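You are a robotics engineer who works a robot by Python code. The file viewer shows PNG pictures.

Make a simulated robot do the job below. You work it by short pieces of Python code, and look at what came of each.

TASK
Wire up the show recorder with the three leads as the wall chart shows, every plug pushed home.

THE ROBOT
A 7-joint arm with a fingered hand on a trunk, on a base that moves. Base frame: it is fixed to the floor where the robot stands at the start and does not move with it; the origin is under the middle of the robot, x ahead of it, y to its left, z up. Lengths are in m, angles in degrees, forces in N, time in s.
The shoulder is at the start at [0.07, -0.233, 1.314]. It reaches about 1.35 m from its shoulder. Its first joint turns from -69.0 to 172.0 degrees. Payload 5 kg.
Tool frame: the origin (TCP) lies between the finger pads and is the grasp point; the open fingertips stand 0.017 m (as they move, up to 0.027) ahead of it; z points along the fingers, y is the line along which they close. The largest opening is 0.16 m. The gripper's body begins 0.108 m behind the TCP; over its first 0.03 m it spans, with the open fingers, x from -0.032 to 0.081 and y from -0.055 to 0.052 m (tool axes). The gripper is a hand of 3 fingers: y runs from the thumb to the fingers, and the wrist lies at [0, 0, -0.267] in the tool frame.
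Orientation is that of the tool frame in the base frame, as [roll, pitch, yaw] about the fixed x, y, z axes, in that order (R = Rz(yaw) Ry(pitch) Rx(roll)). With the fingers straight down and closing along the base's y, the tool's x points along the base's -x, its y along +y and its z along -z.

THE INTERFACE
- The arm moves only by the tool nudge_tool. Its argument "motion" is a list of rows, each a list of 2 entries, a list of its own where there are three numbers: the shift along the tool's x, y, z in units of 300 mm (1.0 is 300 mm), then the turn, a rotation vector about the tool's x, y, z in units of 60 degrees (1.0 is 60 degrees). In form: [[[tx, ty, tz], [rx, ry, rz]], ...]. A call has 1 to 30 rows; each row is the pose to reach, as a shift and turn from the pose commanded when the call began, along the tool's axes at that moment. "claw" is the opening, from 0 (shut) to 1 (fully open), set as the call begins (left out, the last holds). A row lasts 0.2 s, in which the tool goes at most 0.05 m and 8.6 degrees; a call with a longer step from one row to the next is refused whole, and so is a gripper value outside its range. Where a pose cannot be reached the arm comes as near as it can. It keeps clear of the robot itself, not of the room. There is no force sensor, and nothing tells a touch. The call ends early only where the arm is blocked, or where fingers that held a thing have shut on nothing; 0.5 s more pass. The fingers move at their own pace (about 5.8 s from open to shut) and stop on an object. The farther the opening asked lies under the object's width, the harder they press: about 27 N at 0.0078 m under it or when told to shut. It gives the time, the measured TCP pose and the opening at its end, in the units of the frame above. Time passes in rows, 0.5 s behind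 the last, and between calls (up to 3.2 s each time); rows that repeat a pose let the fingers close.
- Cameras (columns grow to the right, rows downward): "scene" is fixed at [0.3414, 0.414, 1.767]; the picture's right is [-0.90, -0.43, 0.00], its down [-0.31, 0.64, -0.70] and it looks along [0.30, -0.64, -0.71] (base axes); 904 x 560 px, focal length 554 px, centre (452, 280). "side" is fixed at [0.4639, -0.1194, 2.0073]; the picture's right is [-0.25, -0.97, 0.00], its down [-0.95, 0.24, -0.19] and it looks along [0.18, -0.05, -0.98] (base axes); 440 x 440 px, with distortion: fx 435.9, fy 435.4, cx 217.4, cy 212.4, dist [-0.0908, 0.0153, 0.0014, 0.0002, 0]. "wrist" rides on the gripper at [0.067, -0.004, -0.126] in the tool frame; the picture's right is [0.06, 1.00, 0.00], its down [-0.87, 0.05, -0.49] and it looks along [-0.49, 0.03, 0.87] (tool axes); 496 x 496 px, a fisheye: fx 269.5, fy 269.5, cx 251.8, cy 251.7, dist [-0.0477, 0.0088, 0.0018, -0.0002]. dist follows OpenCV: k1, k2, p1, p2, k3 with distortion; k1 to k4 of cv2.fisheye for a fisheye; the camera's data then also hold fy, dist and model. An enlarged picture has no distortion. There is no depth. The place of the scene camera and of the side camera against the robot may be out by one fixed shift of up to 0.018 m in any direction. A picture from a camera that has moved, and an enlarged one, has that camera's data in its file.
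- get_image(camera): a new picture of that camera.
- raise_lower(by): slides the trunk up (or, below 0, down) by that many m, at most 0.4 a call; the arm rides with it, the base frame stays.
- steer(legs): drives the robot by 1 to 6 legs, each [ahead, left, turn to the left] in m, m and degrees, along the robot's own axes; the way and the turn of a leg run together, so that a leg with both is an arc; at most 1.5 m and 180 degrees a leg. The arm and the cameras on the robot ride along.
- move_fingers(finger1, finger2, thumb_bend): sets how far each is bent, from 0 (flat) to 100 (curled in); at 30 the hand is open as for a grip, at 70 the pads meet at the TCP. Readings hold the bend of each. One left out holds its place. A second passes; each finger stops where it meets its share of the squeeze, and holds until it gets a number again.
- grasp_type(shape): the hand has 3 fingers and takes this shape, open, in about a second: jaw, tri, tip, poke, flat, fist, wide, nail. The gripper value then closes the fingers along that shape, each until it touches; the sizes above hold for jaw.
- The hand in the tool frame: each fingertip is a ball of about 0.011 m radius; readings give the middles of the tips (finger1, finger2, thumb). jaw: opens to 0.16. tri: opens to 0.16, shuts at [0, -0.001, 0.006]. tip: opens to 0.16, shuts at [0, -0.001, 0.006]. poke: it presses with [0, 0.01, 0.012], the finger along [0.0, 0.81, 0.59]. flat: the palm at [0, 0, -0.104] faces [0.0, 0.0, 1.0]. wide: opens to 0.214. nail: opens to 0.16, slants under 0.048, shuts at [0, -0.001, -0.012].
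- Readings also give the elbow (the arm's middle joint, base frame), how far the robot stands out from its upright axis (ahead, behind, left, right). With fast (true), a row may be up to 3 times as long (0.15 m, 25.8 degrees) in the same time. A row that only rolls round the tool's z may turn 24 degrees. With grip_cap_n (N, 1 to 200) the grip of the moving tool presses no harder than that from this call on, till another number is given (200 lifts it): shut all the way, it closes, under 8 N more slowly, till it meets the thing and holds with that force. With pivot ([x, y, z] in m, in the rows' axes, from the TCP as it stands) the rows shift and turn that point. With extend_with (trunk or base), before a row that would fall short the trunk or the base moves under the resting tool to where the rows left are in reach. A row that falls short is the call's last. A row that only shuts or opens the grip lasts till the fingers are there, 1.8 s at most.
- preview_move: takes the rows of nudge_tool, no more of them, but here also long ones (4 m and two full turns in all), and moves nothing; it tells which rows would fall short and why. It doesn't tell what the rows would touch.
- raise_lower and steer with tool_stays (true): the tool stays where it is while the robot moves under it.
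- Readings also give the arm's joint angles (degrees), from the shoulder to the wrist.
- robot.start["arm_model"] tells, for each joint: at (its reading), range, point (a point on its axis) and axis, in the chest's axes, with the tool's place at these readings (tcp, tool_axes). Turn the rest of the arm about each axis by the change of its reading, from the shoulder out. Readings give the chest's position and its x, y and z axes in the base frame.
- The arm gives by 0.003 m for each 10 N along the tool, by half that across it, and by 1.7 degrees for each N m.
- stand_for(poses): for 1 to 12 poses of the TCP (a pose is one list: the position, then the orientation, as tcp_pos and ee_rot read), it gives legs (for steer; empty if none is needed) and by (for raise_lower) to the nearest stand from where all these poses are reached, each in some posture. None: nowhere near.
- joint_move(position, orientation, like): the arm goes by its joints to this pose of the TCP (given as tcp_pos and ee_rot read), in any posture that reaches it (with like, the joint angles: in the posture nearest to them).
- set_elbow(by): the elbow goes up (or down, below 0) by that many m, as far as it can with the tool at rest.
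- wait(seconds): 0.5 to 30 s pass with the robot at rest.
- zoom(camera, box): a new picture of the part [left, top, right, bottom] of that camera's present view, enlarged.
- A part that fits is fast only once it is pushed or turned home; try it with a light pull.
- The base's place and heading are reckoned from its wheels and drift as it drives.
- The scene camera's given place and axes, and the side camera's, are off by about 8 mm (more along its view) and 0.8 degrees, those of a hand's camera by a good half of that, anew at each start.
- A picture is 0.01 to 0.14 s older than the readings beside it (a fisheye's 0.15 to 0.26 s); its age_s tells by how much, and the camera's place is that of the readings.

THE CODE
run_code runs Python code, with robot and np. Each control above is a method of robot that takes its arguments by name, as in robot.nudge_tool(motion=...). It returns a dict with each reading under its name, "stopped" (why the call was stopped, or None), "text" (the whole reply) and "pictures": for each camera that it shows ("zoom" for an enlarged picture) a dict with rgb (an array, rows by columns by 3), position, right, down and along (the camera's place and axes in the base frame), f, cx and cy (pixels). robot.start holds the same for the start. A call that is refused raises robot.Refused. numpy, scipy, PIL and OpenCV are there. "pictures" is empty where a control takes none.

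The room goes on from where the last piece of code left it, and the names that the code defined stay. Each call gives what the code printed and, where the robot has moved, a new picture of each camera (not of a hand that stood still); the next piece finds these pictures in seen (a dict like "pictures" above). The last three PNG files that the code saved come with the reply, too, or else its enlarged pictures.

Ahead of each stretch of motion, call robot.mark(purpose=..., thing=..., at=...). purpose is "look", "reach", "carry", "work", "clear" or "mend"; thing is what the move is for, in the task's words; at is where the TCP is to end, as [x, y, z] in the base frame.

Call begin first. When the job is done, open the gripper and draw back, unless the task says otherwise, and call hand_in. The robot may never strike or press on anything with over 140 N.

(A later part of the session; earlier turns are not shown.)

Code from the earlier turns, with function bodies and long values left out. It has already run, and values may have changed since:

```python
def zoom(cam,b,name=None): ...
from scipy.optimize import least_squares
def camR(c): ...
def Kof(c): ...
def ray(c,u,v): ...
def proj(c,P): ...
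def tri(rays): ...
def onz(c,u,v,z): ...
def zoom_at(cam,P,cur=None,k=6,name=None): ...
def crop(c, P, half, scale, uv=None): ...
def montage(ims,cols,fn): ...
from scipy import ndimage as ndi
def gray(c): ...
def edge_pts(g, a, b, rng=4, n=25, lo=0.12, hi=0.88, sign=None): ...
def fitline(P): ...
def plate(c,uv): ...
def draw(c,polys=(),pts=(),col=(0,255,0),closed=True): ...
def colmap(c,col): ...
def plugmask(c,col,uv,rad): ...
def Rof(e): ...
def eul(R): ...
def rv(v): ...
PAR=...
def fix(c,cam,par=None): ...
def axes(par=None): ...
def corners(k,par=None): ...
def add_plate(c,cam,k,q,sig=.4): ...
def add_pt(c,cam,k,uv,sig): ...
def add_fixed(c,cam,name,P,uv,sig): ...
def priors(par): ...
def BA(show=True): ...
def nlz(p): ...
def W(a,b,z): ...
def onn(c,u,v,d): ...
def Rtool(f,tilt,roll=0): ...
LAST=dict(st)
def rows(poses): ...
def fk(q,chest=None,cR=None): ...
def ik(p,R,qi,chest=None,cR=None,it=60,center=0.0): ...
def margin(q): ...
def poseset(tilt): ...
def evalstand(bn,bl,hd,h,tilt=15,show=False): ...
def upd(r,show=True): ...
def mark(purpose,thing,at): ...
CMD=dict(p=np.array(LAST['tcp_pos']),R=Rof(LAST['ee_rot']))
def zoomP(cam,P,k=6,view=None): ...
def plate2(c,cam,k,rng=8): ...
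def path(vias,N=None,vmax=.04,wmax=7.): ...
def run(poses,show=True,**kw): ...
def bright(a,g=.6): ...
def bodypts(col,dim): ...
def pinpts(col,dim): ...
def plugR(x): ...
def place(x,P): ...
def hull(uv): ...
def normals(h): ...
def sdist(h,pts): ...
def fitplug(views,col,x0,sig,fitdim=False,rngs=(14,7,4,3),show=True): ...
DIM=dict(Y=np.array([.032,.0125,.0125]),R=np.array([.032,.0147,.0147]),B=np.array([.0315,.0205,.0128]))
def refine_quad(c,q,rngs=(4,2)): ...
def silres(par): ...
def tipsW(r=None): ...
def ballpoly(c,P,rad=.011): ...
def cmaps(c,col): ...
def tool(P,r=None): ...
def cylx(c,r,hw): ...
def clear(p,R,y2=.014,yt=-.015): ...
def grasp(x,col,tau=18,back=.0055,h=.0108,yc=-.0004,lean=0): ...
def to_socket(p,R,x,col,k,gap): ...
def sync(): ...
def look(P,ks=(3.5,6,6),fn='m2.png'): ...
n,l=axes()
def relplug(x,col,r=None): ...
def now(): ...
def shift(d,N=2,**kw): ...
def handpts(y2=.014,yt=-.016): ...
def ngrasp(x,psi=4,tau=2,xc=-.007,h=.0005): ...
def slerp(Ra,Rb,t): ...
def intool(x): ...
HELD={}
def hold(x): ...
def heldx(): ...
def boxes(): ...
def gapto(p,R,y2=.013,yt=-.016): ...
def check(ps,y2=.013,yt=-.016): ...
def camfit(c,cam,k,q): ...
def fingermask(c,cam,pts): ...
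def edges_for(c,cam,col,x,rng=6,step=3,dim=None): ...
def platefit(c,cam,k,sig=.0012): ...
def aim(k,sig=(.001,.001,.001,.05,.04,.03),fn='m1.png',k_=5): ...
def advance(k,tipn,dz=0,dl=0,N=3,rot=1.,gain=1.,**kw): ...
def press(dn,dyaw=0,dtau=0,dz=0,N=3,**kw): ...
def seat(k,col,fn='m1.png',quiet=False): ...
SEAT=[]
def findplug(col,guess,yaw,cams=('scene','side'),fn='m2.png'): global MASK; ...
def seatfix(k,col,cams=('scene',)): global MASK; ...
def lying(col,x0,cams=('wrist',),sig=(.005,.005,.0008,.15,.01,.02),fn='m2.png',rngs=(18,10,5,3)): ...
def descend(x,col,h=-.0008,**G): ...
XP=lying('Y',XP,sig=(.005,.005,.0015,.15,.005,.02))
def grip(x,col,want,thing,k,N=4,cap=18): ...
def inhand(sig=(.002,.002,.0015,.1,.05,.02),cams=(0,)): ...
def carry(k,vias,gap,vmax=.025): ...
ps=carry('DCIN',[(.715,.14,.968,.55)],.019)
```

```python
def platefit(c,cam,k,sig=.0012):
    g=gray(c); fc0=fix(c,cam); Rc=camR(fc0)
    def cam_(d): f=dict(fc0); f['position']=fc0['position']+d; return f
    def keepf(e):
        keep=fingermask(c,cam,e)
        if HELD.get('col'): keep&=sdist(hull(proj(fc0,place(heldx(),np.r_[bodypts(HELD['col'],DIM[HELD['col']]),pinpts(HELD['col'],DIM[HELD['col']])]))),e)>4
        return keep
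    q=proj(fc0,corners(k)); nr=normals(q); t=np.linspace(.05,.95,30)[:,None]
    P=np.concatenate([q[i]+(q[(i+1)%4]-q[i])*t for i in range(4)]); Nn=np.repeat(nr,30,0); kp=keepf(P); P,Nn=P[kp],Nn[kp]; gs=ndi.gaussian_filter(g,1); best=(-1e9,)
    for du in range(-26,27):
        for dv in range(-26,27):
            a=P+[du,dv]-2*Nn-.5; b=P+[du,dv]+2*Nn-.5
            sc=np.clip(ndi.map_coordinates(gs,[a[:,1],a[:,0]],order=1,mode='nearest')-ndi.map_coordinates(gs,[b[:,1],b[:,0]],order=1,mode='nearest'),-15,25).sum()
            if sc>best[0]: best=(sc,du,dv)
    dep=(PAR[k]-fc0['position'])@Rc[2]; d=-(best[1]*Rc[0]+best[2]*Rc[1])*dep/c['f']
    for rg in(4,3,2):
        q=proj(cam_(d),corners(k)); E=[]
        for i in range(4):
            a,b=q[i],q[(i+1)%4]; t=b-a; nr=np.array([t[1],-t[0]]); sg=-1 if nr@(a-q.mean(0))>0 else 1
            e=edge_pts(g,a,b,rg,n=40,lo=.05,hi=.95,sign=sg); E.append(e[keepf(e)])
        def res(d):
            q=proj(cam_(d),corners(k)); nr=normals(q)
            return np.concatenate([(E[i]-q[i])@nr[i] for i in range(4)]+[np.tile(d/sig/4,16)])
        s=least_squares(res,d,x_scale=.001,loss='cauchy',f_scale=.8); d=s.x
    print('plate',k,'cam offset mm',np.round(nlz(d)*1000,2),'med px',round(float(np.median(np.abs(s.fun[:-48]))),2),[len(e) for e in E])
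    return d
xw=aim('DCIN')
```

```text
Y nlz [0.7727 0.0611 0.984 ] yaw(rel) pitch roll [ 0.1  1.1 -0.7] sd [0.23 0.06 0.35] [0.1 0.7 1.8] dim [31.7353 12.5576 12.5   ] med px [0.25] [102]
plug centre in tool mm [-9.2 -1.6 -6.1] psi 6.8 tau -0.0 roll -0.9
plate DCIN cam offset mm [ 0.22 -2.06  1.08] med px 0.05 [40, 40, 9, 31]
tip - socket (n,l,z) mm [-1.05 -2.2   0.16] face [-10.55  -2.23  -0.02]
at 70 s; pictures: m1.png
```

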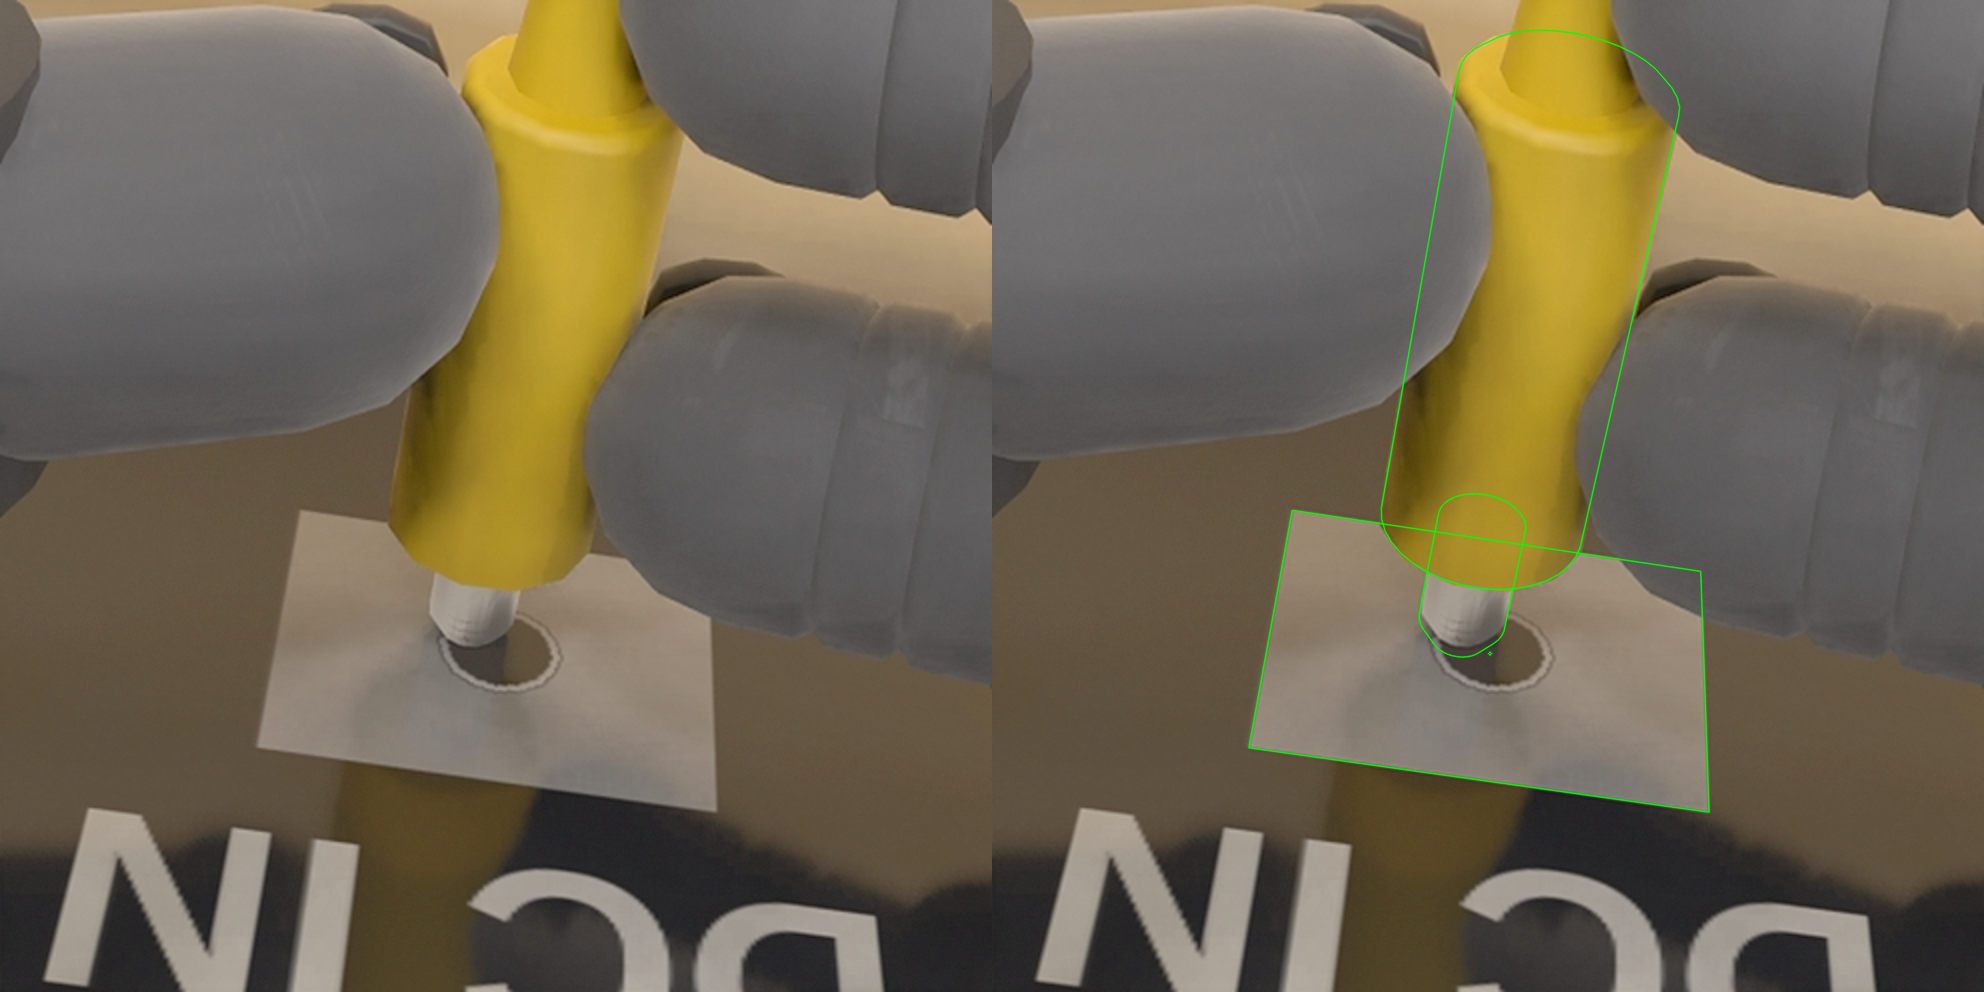

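```python
r=advance('DCIN',-.0008,dz=.0003,N=2,rot=0); xw=aim('DCIN')
```

```text
{'stopped': None, 'time': 71.0, 'tcp_pos': [0.7393, -0.203, 0.9764], 'ee_rot': [180.0, 1.2, 166.7], 'finger_gap': 0.0038, 'bend': [74.0, 74.0, 60.0], 'fingertips': [[0.0151, 0.0113, -0.0122], [-0.0148, 0.0121, -0.0105], [0.0, -0.0151, -0.013]], 'joint angles': [-30.0, 119.8, 8.7, 109.2, -57.9, 14.9, 58.5], 'chest position': [0.012, 0.286, 1.314]} nlz [0.7641 0.063  0.9764]
err mm [-1.0026 -0.9824 -2.6971] deg [-0.0639 -0.0557  0.3479]
Y nlz [0.7727 0.0623 0.9821] yaw(rel) pitch roll [ 0.4  5.8 -1.2] sd [0.23 0.05 0.35] [0.1 0.9 2.3] dim [31.7353 12.5576 12.5   ] med px [0.24] [96]
plug centre in tool mm [-8.8 -1.4 -5.6] psi 6.6 tau -4.7 roll -1.5
plate DCIN cam offset mm [ 1.15 -1.14  2.55] med px 0.09 [40, 40, 10, 30]
tip - socket (n,l,z) mm [-0.17 -0.04  1.78] face [-9.62 -0.1   0.82]
at 71 s; pictures: scene, wrist, side, m1.png
```

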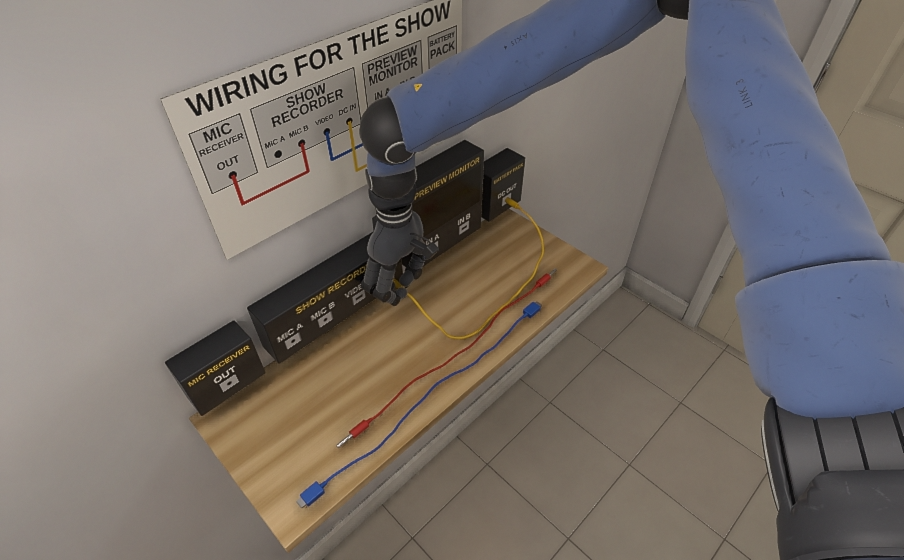

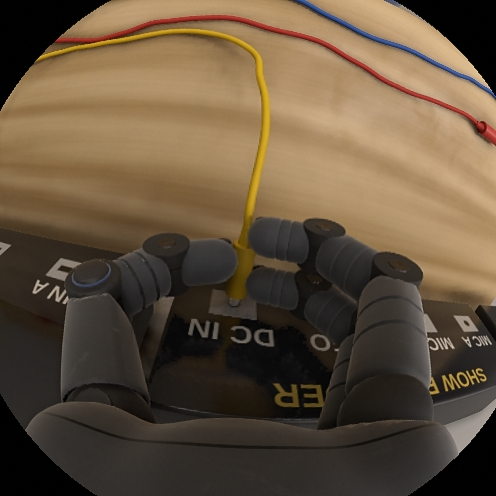

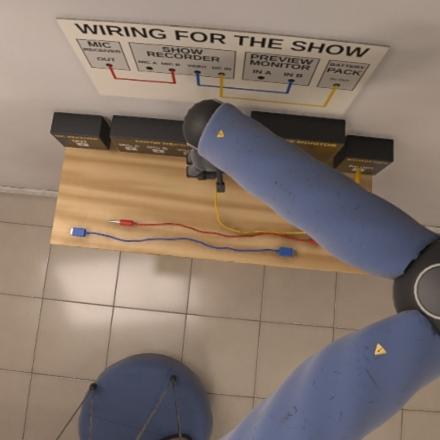

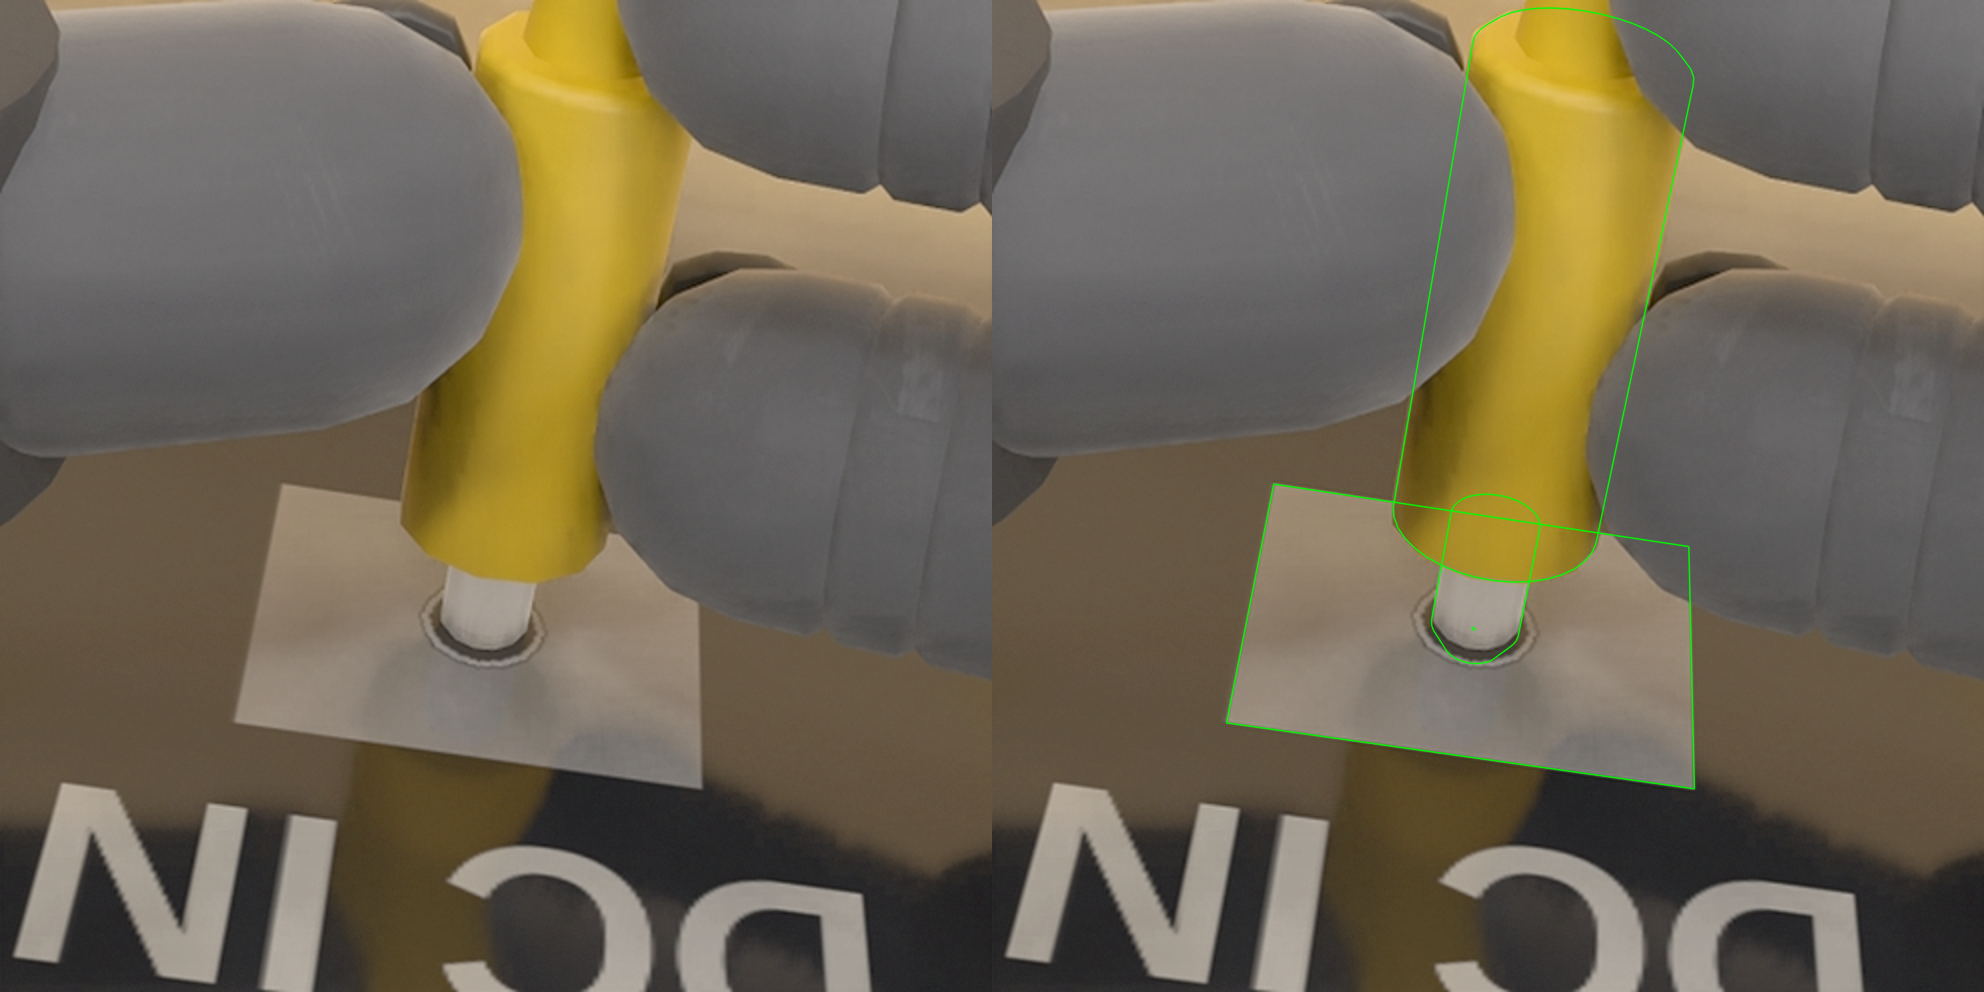

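```python
r=press(.006,0,0,dz=.0014,N=3); xw=aim('DCIN')
```

```text
{'stopped': None, 'time': 72.1, 'tcp_pos': [0.7423, -0.205, 0.977], 'ee_rot': [180.0, 1.2, 166.7], 'finger_gap': 0.0023, 'bend': [74.0, 74.0, 60.0], 'fingertips': [[0.0151, 0.0113, -0.0122], [-0.0148, 0.0121, -0.0105], [0.0, -0.0151, -0.013]], 'joint angles': [-30.5, 120.0, 8.9, 108.5, -57.8, 15.3, 58.4], 'chest position': [0.011, 0.2852, 1.3134]} nlz [0.7676 0.0621 0.977 ]
err mm [-3.4985 -1.8316 -3.4971] deg [-0.0639 -0.0557  0.3479]
Y nlz [0.7762 0.0614 0.9828] yaw(rel) pitch roll [ 1.8  6.1 -1.6] sd [0.23 0.05 0.37] [0.2 0.9 1.8] dim [31.7353 12.5576 12.5   ] med px [0.22] [84]
plug centre in tool mm [-8.1 -1.2 -5. ] psi 5.0 tau -5.0 roll -1.7
plate DCIN cam offset mm [ 0.35 -0.77  1.78] med px 0.06 [40, 38, 6, 20]
tip - socket (n,l,z) mm [2.47 0.09 1.85] face [-6.98 -0.2   0.85]
at 72 s; pictures: scene, wrist, side, m1.png
```

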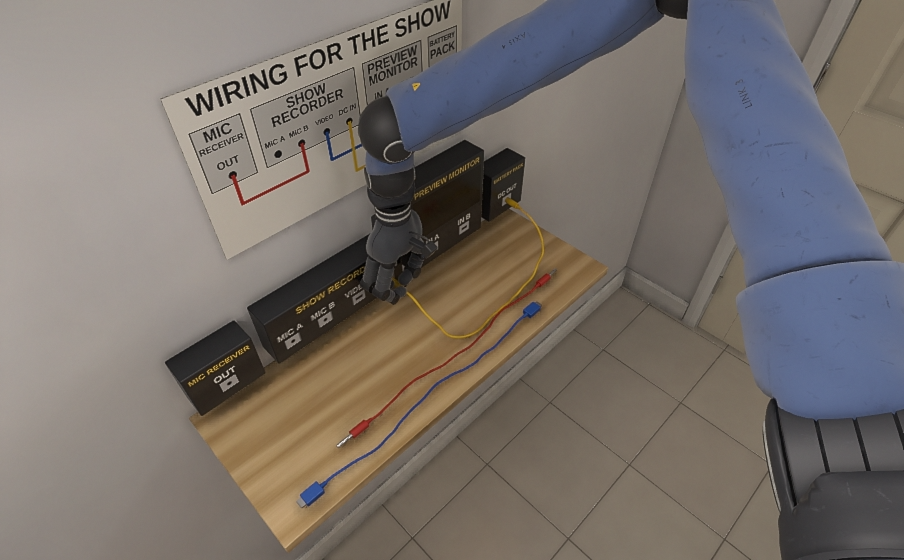

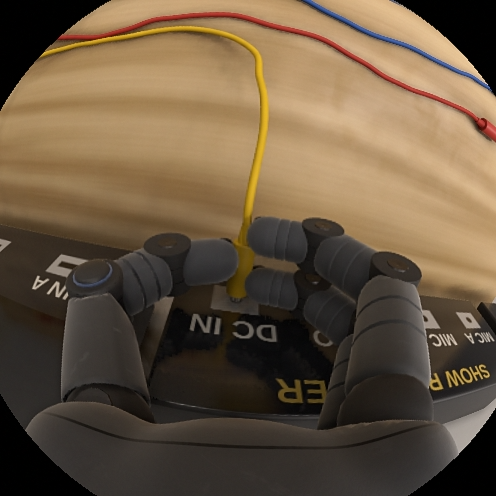

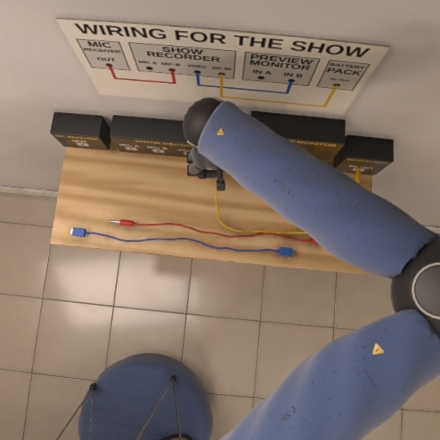

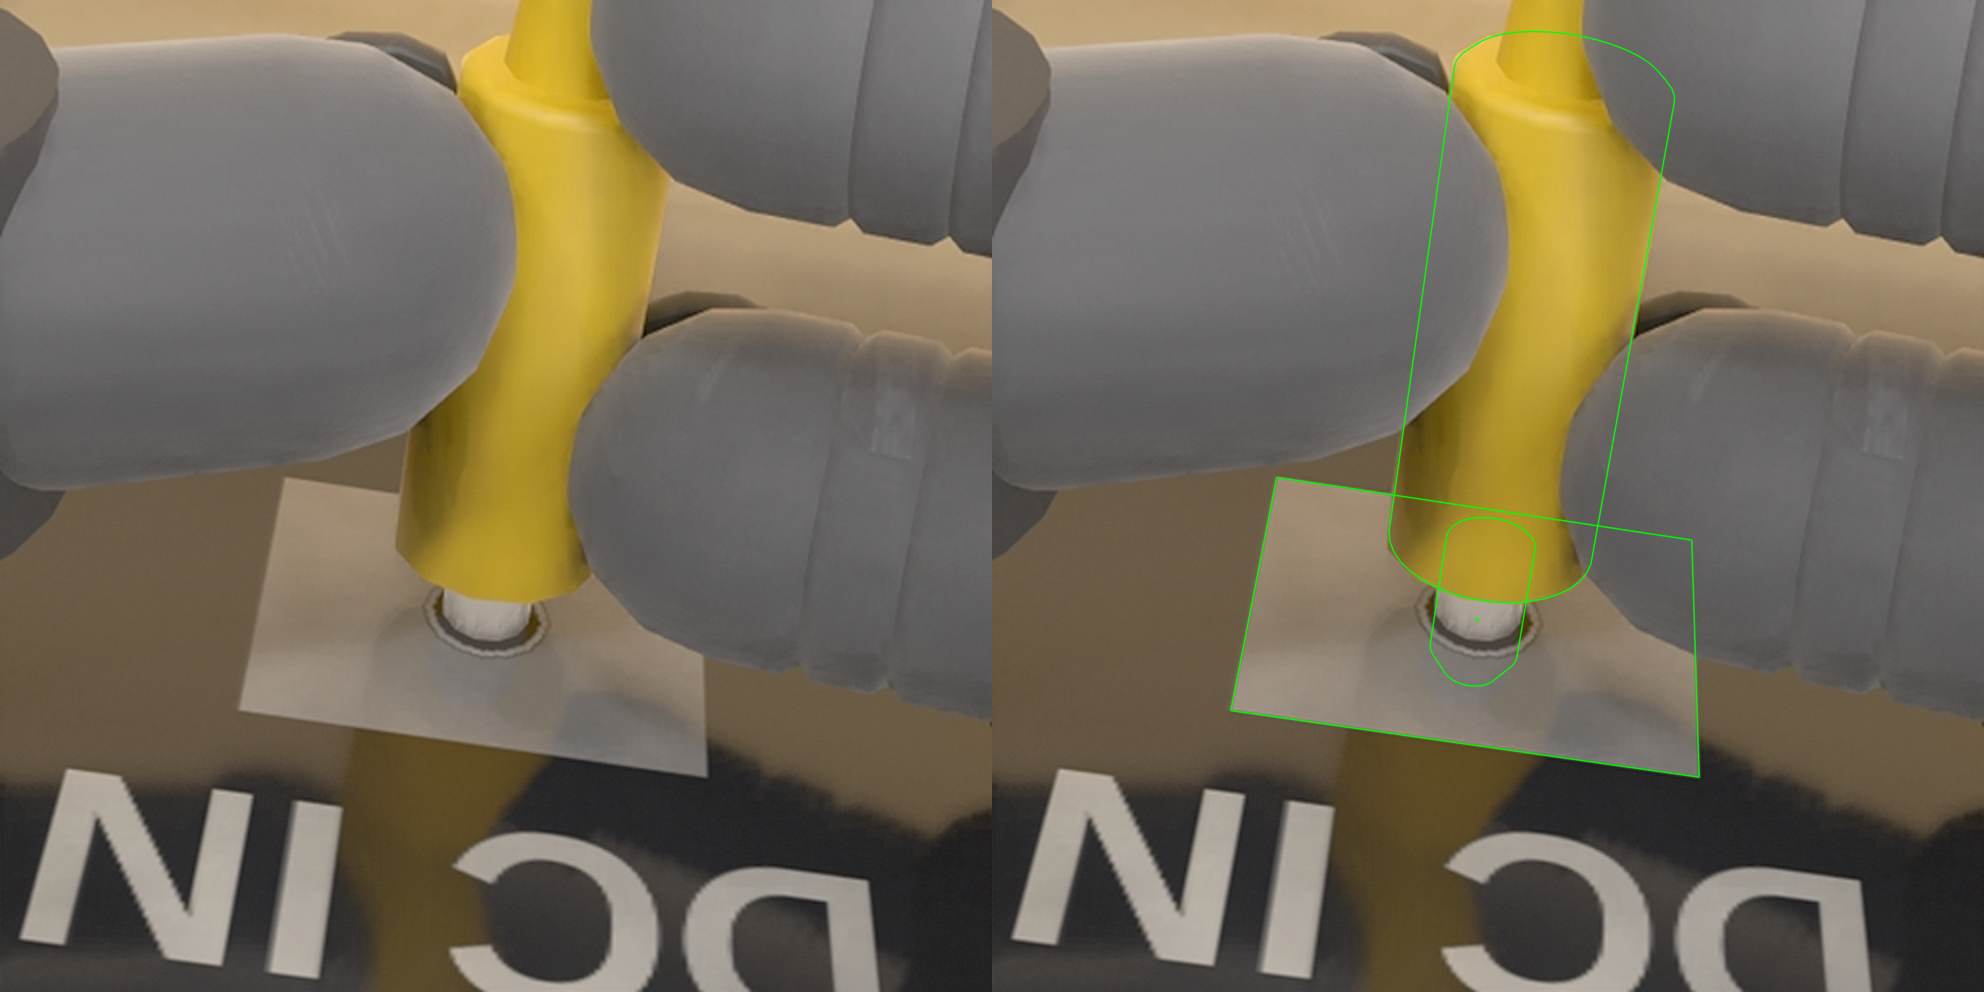

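```python
r=press(.0085,1,0.5,dz=.002,N=4); SEAT.clear(); seat('DCIN','Y',fn='m2.png'); H0=dict(HELD); xw=aim('DCIN'); HELD.update(H0)
```

```text
{'stopped': None, 'time': 73.4, 'tcp_pos': [0.7494, -0.2085, 0.978], 'ee_rot': [-179.8, 1.6, 167.5], 'finger_gap': 0.0014, 'bend': [74.0, 74.0, 60.0], 'fingertips': [[0.0151, 0.0113, -0.0122], [-0.0148, 0.0111, -0.0105], [0.0, -0.0151, -0.013]], 'joint angles': [-31.0, 120.4, 9.1, 107.7, -57.5, 15.4, 57.3], 'chest position': [0.0107, 0.2855, 1.3134]} nlz [0.7754 0.0613 0.978 ]
err mm [-4.1697 -2.5421 -4.4267] deg [-0.1784  0.0678  0.1421]
plate DCIN cam offset mm [ 0.08 -1.97  1.68] med px 0.18 [30, 20, 0, 1]
face - plate mm [-2.25 -2.45 -2.3 ] tcp [0.775  0.0607 0.9807] cmd [0.7796 0.0638 0.9824]
Y nlz [0.783  0.063  0.9799] yaw(rel) pitch roll [ 6.3 20.4 -1.8] sd [0.25 0.08 0.32] [0.3 2.1 1.7] dim [31.7353 12.5576 12.5   ] med px [0.63] [76]
plug centre in tool mm [-8.2 -0.7 -0.7] psi 1.2 tau -19.1 roll -1.7
plate DCIN cam offset mm [ 0.22 -1.98  1.52] med px 0.14 [30, 20, 0, 1]
tip - socket (n,l,z) mm [7.6  2.29 4.84] face [-1.25  1.31  1.53]
at 73 s; pictures: scene, wrist, side, m2.png, m1.png
```

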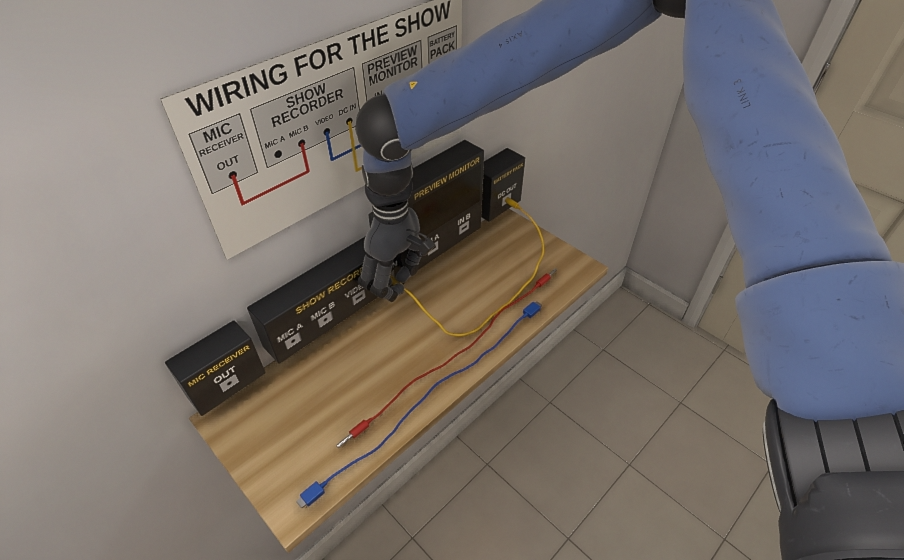

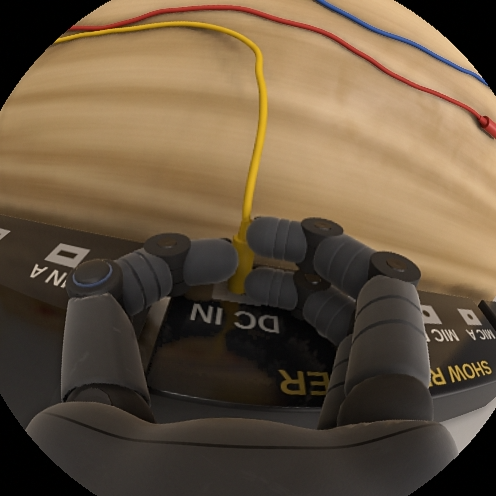

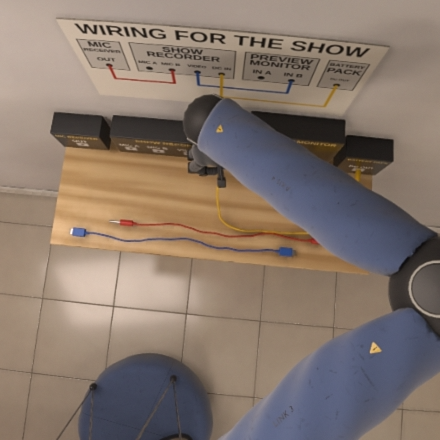

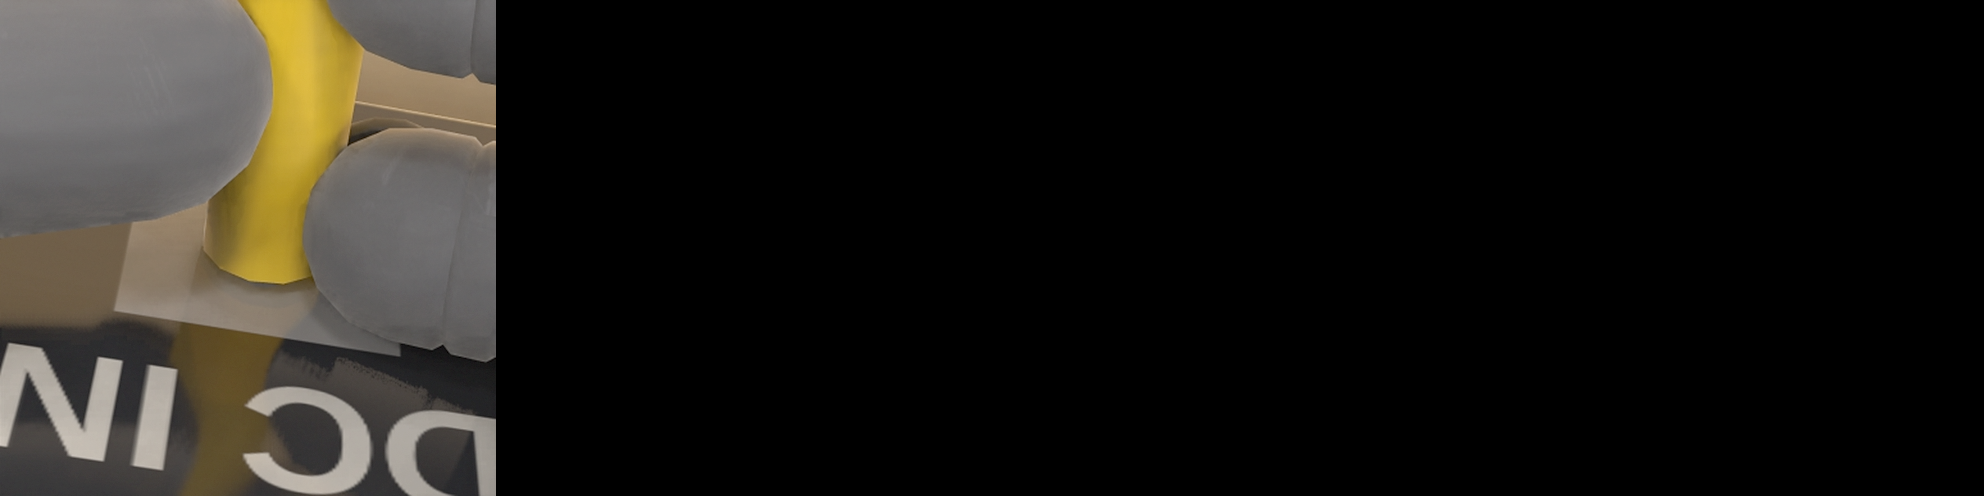

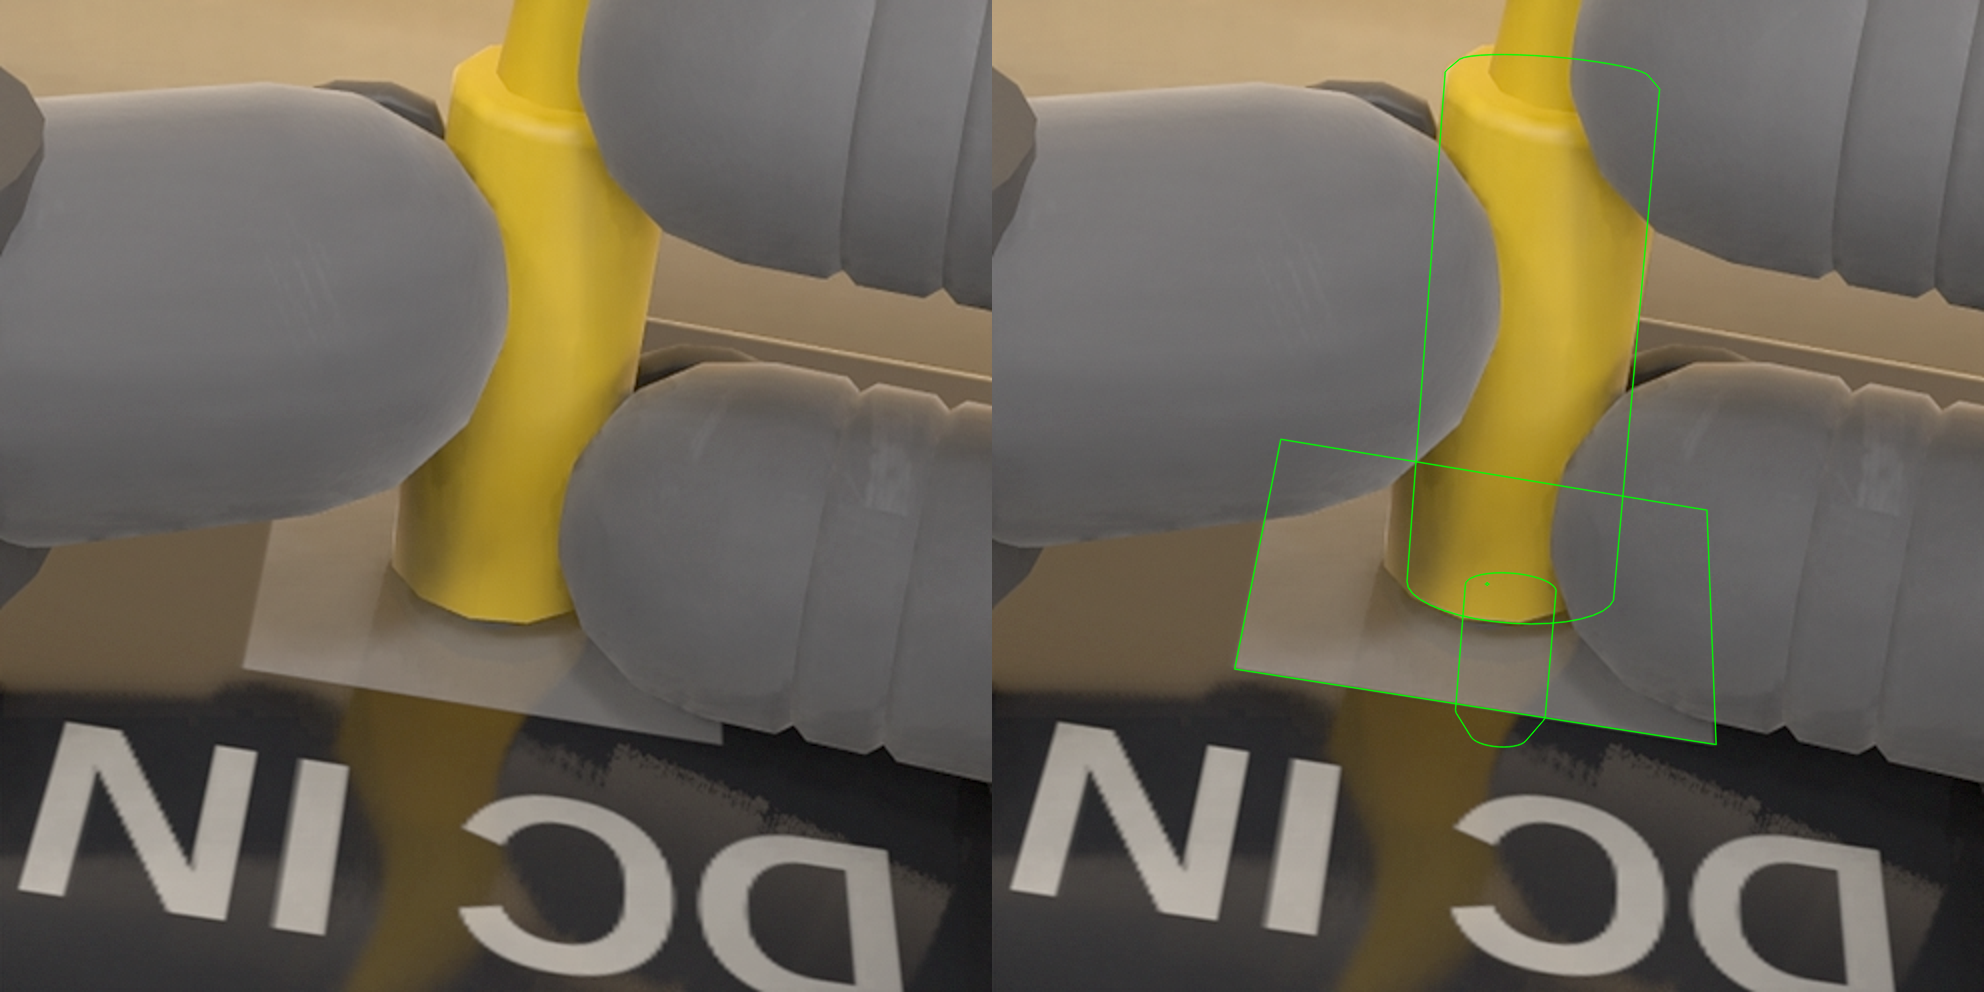

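```python
r=press(.0042,0.5,1,dz=.001,N=3); seat('DCIN','Y',fn='m2.png')
```

```text
{'stopped': None, 'time': 74.3, 'tcp_pos': [0.7499, -0.2087, 0.9782], 'ee_rot': [-180.0, 2.1, 168.0], 'finger_gap': 0.0013, 'bend': [74.0, 74.0, 60.0], 'fingertips': [[0.0151, 0.0113, -0.0122], [-0.0148, 0.0111, -0.0105], [-0.0005, -0.0153, -0.013]], 'joint angles': [-30.7, 120.2, 8.9, 107.8, -57.1, 15.0, 56.8], 'chest position': [0.0086, 0.2858, 1.3131]} nlz [0.776  0.0613 0.9782]
err mm [-7.9228 -2.4885 -5.0869] deg [0.2497 0.4767 0.1484]
plate DCIN cam offset mm [ 0.54 -0.84  0.48] med px 0.09 [27, 14, 0, 0]
face - plate mm [-0.85 -1.05 -1.1 ] tcp [0.7763 0.0606 0.9808] cmd [0.7839 0.0638 0.9833]
at 74 s; pictures: scene, wrist, side, m2.png
```

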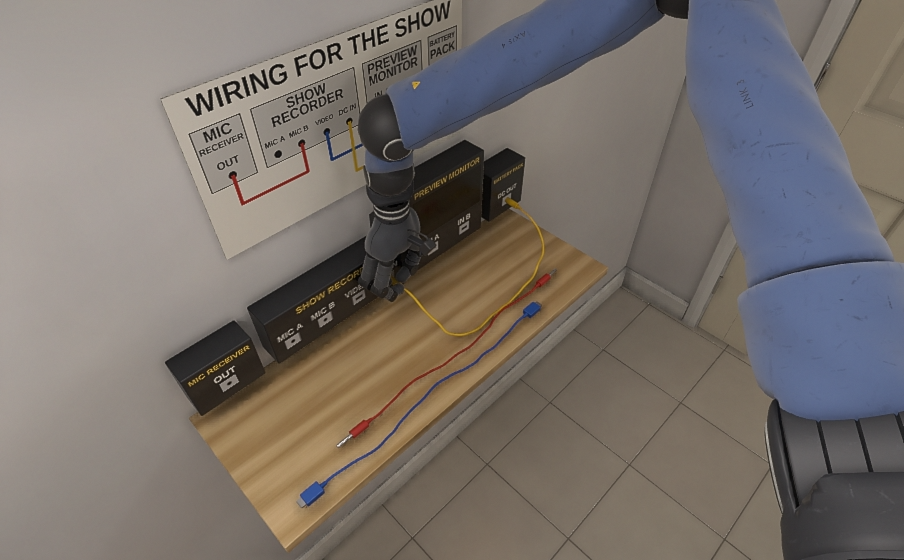

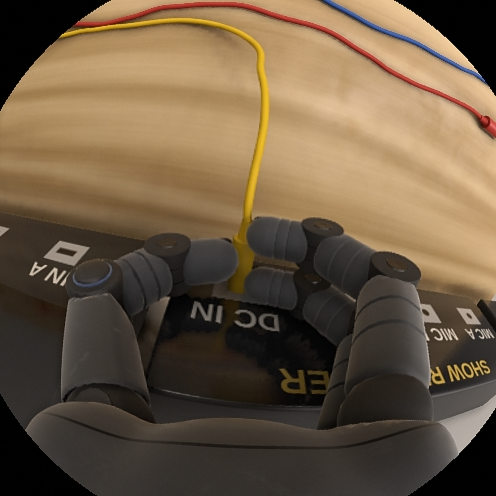

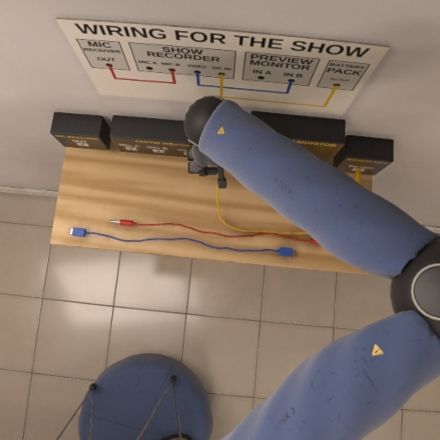

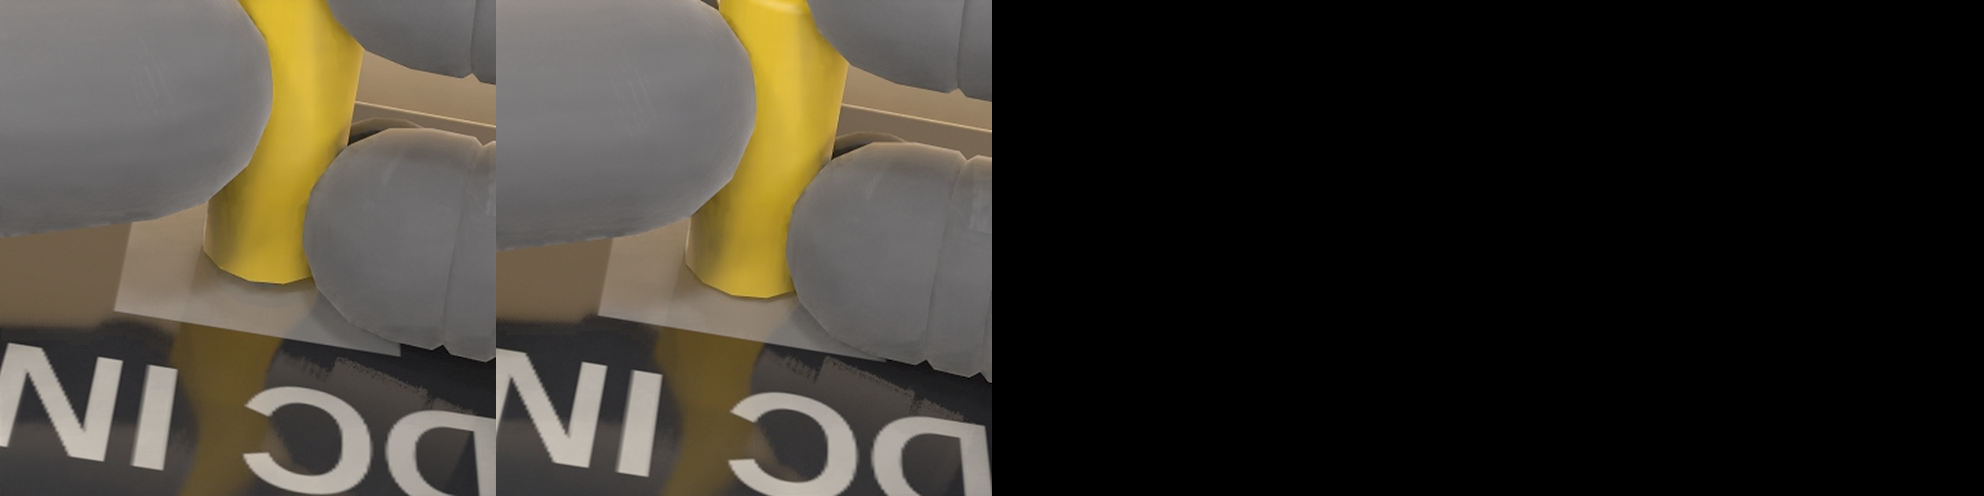

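```python
r=press(.0005,0,0,dz=.002,N=2); seat('DCIN','Y',fn='m2.png')
```

```text
{'stopped': None, 'time': 74.8, 'tcp_pos': [0.7498, -0.208, 0.9784], 'ee_rot': [-180.0, 1.9, 168.1], 'finger_gap': 0.0012, 'bend': [74.0, 74.0, 60.0], 'fingertips': [[0.0151, 0.0113, -0.0122], [-0.0145, 0.0116, -0.011], [-0.0005, -0.0153, -0.013]], 'joint angles': [-30.7, 120.2, 8.9, 107.7, -57.2, 15.1, 56.7], 'chest position': [0.009, 0.2861, 1.3131]} nlz [0.7756 0.0619 0.9784]
err mm [-8.7569 -1.8653 -6.8869] deg [0.291  0.6725 0.2482]
plate DCIN cam offset mm [-0.19 -1.12 -0.17] med px 0.1 [23, 13, 0, 0]
face - plate mm [-0.65 -0.85 -0.85] tcp [0.7764 0.0605 0.9814] cmd [0.7844 0.0638 0.9853]
at 75 s; pictures: scene, wrist, side, m2.png
```

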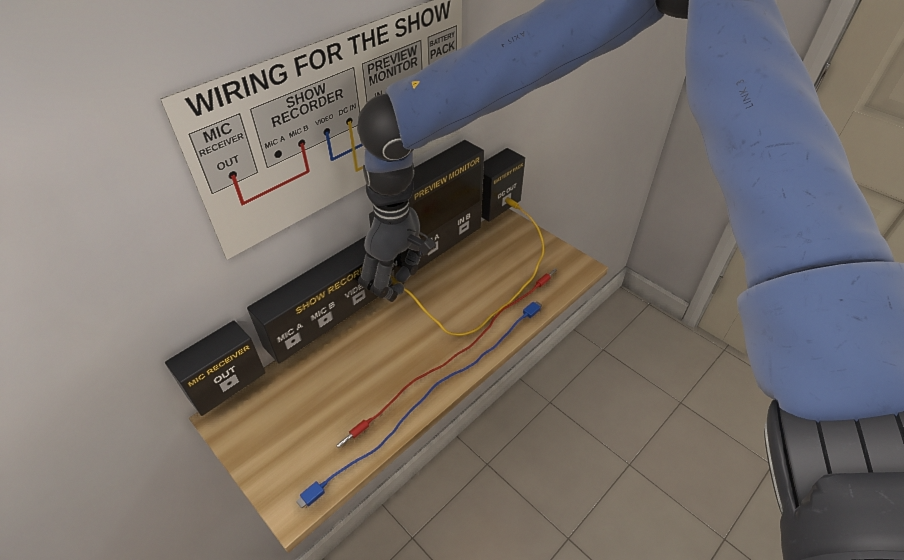

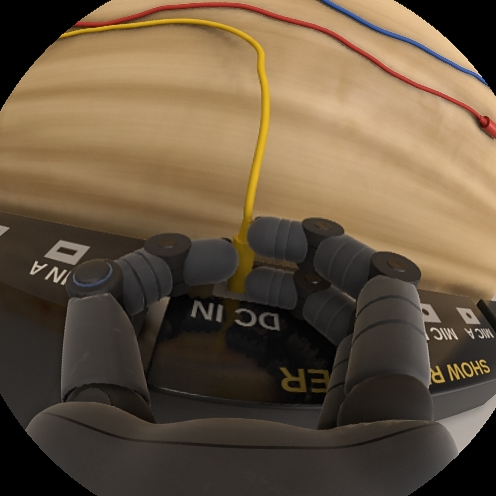

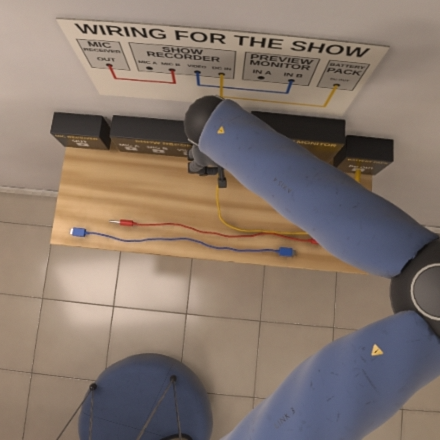

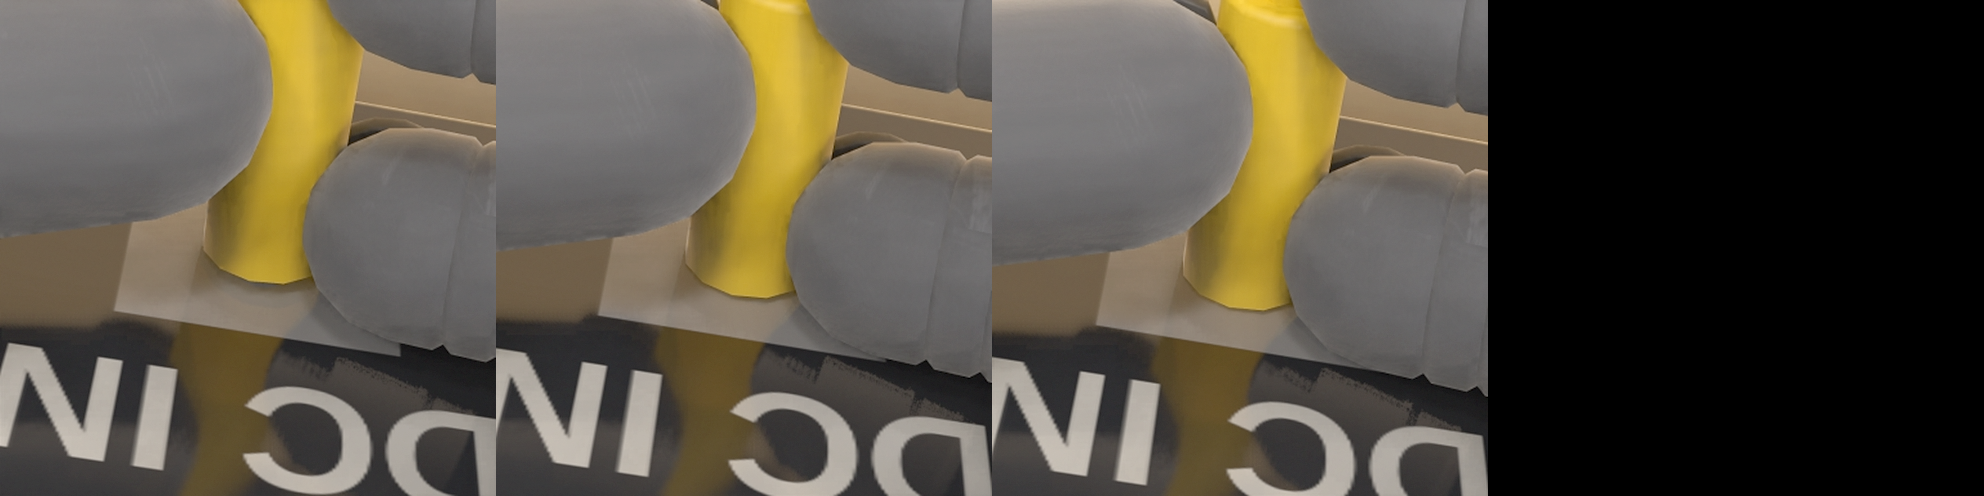

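```python
r=press(-.011,-1,-.5,dz=-.002,N=4); seat('DCIN','Y',fn='m2.png')
```

```text
{'stopped': None, 'time': 76.1, 'tcp_pos': [0.7504, -0.2071, 0.9796], 'ee_rot': [-179.8, 2.1, 166.7], 'finger_gap': 0.0009, 'bend': [74.0, 74.0, 60.0], 'fingertips': [[0.0151, 0.0113, -0.0122], [-0.0155, 0.011, -0.011], [-0.0005, -0.0153, -0.013]], 'joint angles': [-30.0, 120.1, 8.9, 108.5, -57.8, 14.6, 58.4], 'chest position': [0.0136, 0.2845, 1.314]} nlz [0.7759 0.063  0.9796]
err mm [ 2.5414 -0.9534 -3.7566] deg [-0.1116  0.0494 -0.1592]
plate DCIN cam offset mm [ 0.46 -1.51  0.39] med px 0.11 [18, 13, 0, 0]
face - plate mm [-0.4 -0.5 -0.6] tcp [0.7763 0.0609 0.9818] cmd [0.7734 0.0639 0.9834]
at 76 s; pictures: scene, wrist, side, m2.png
```

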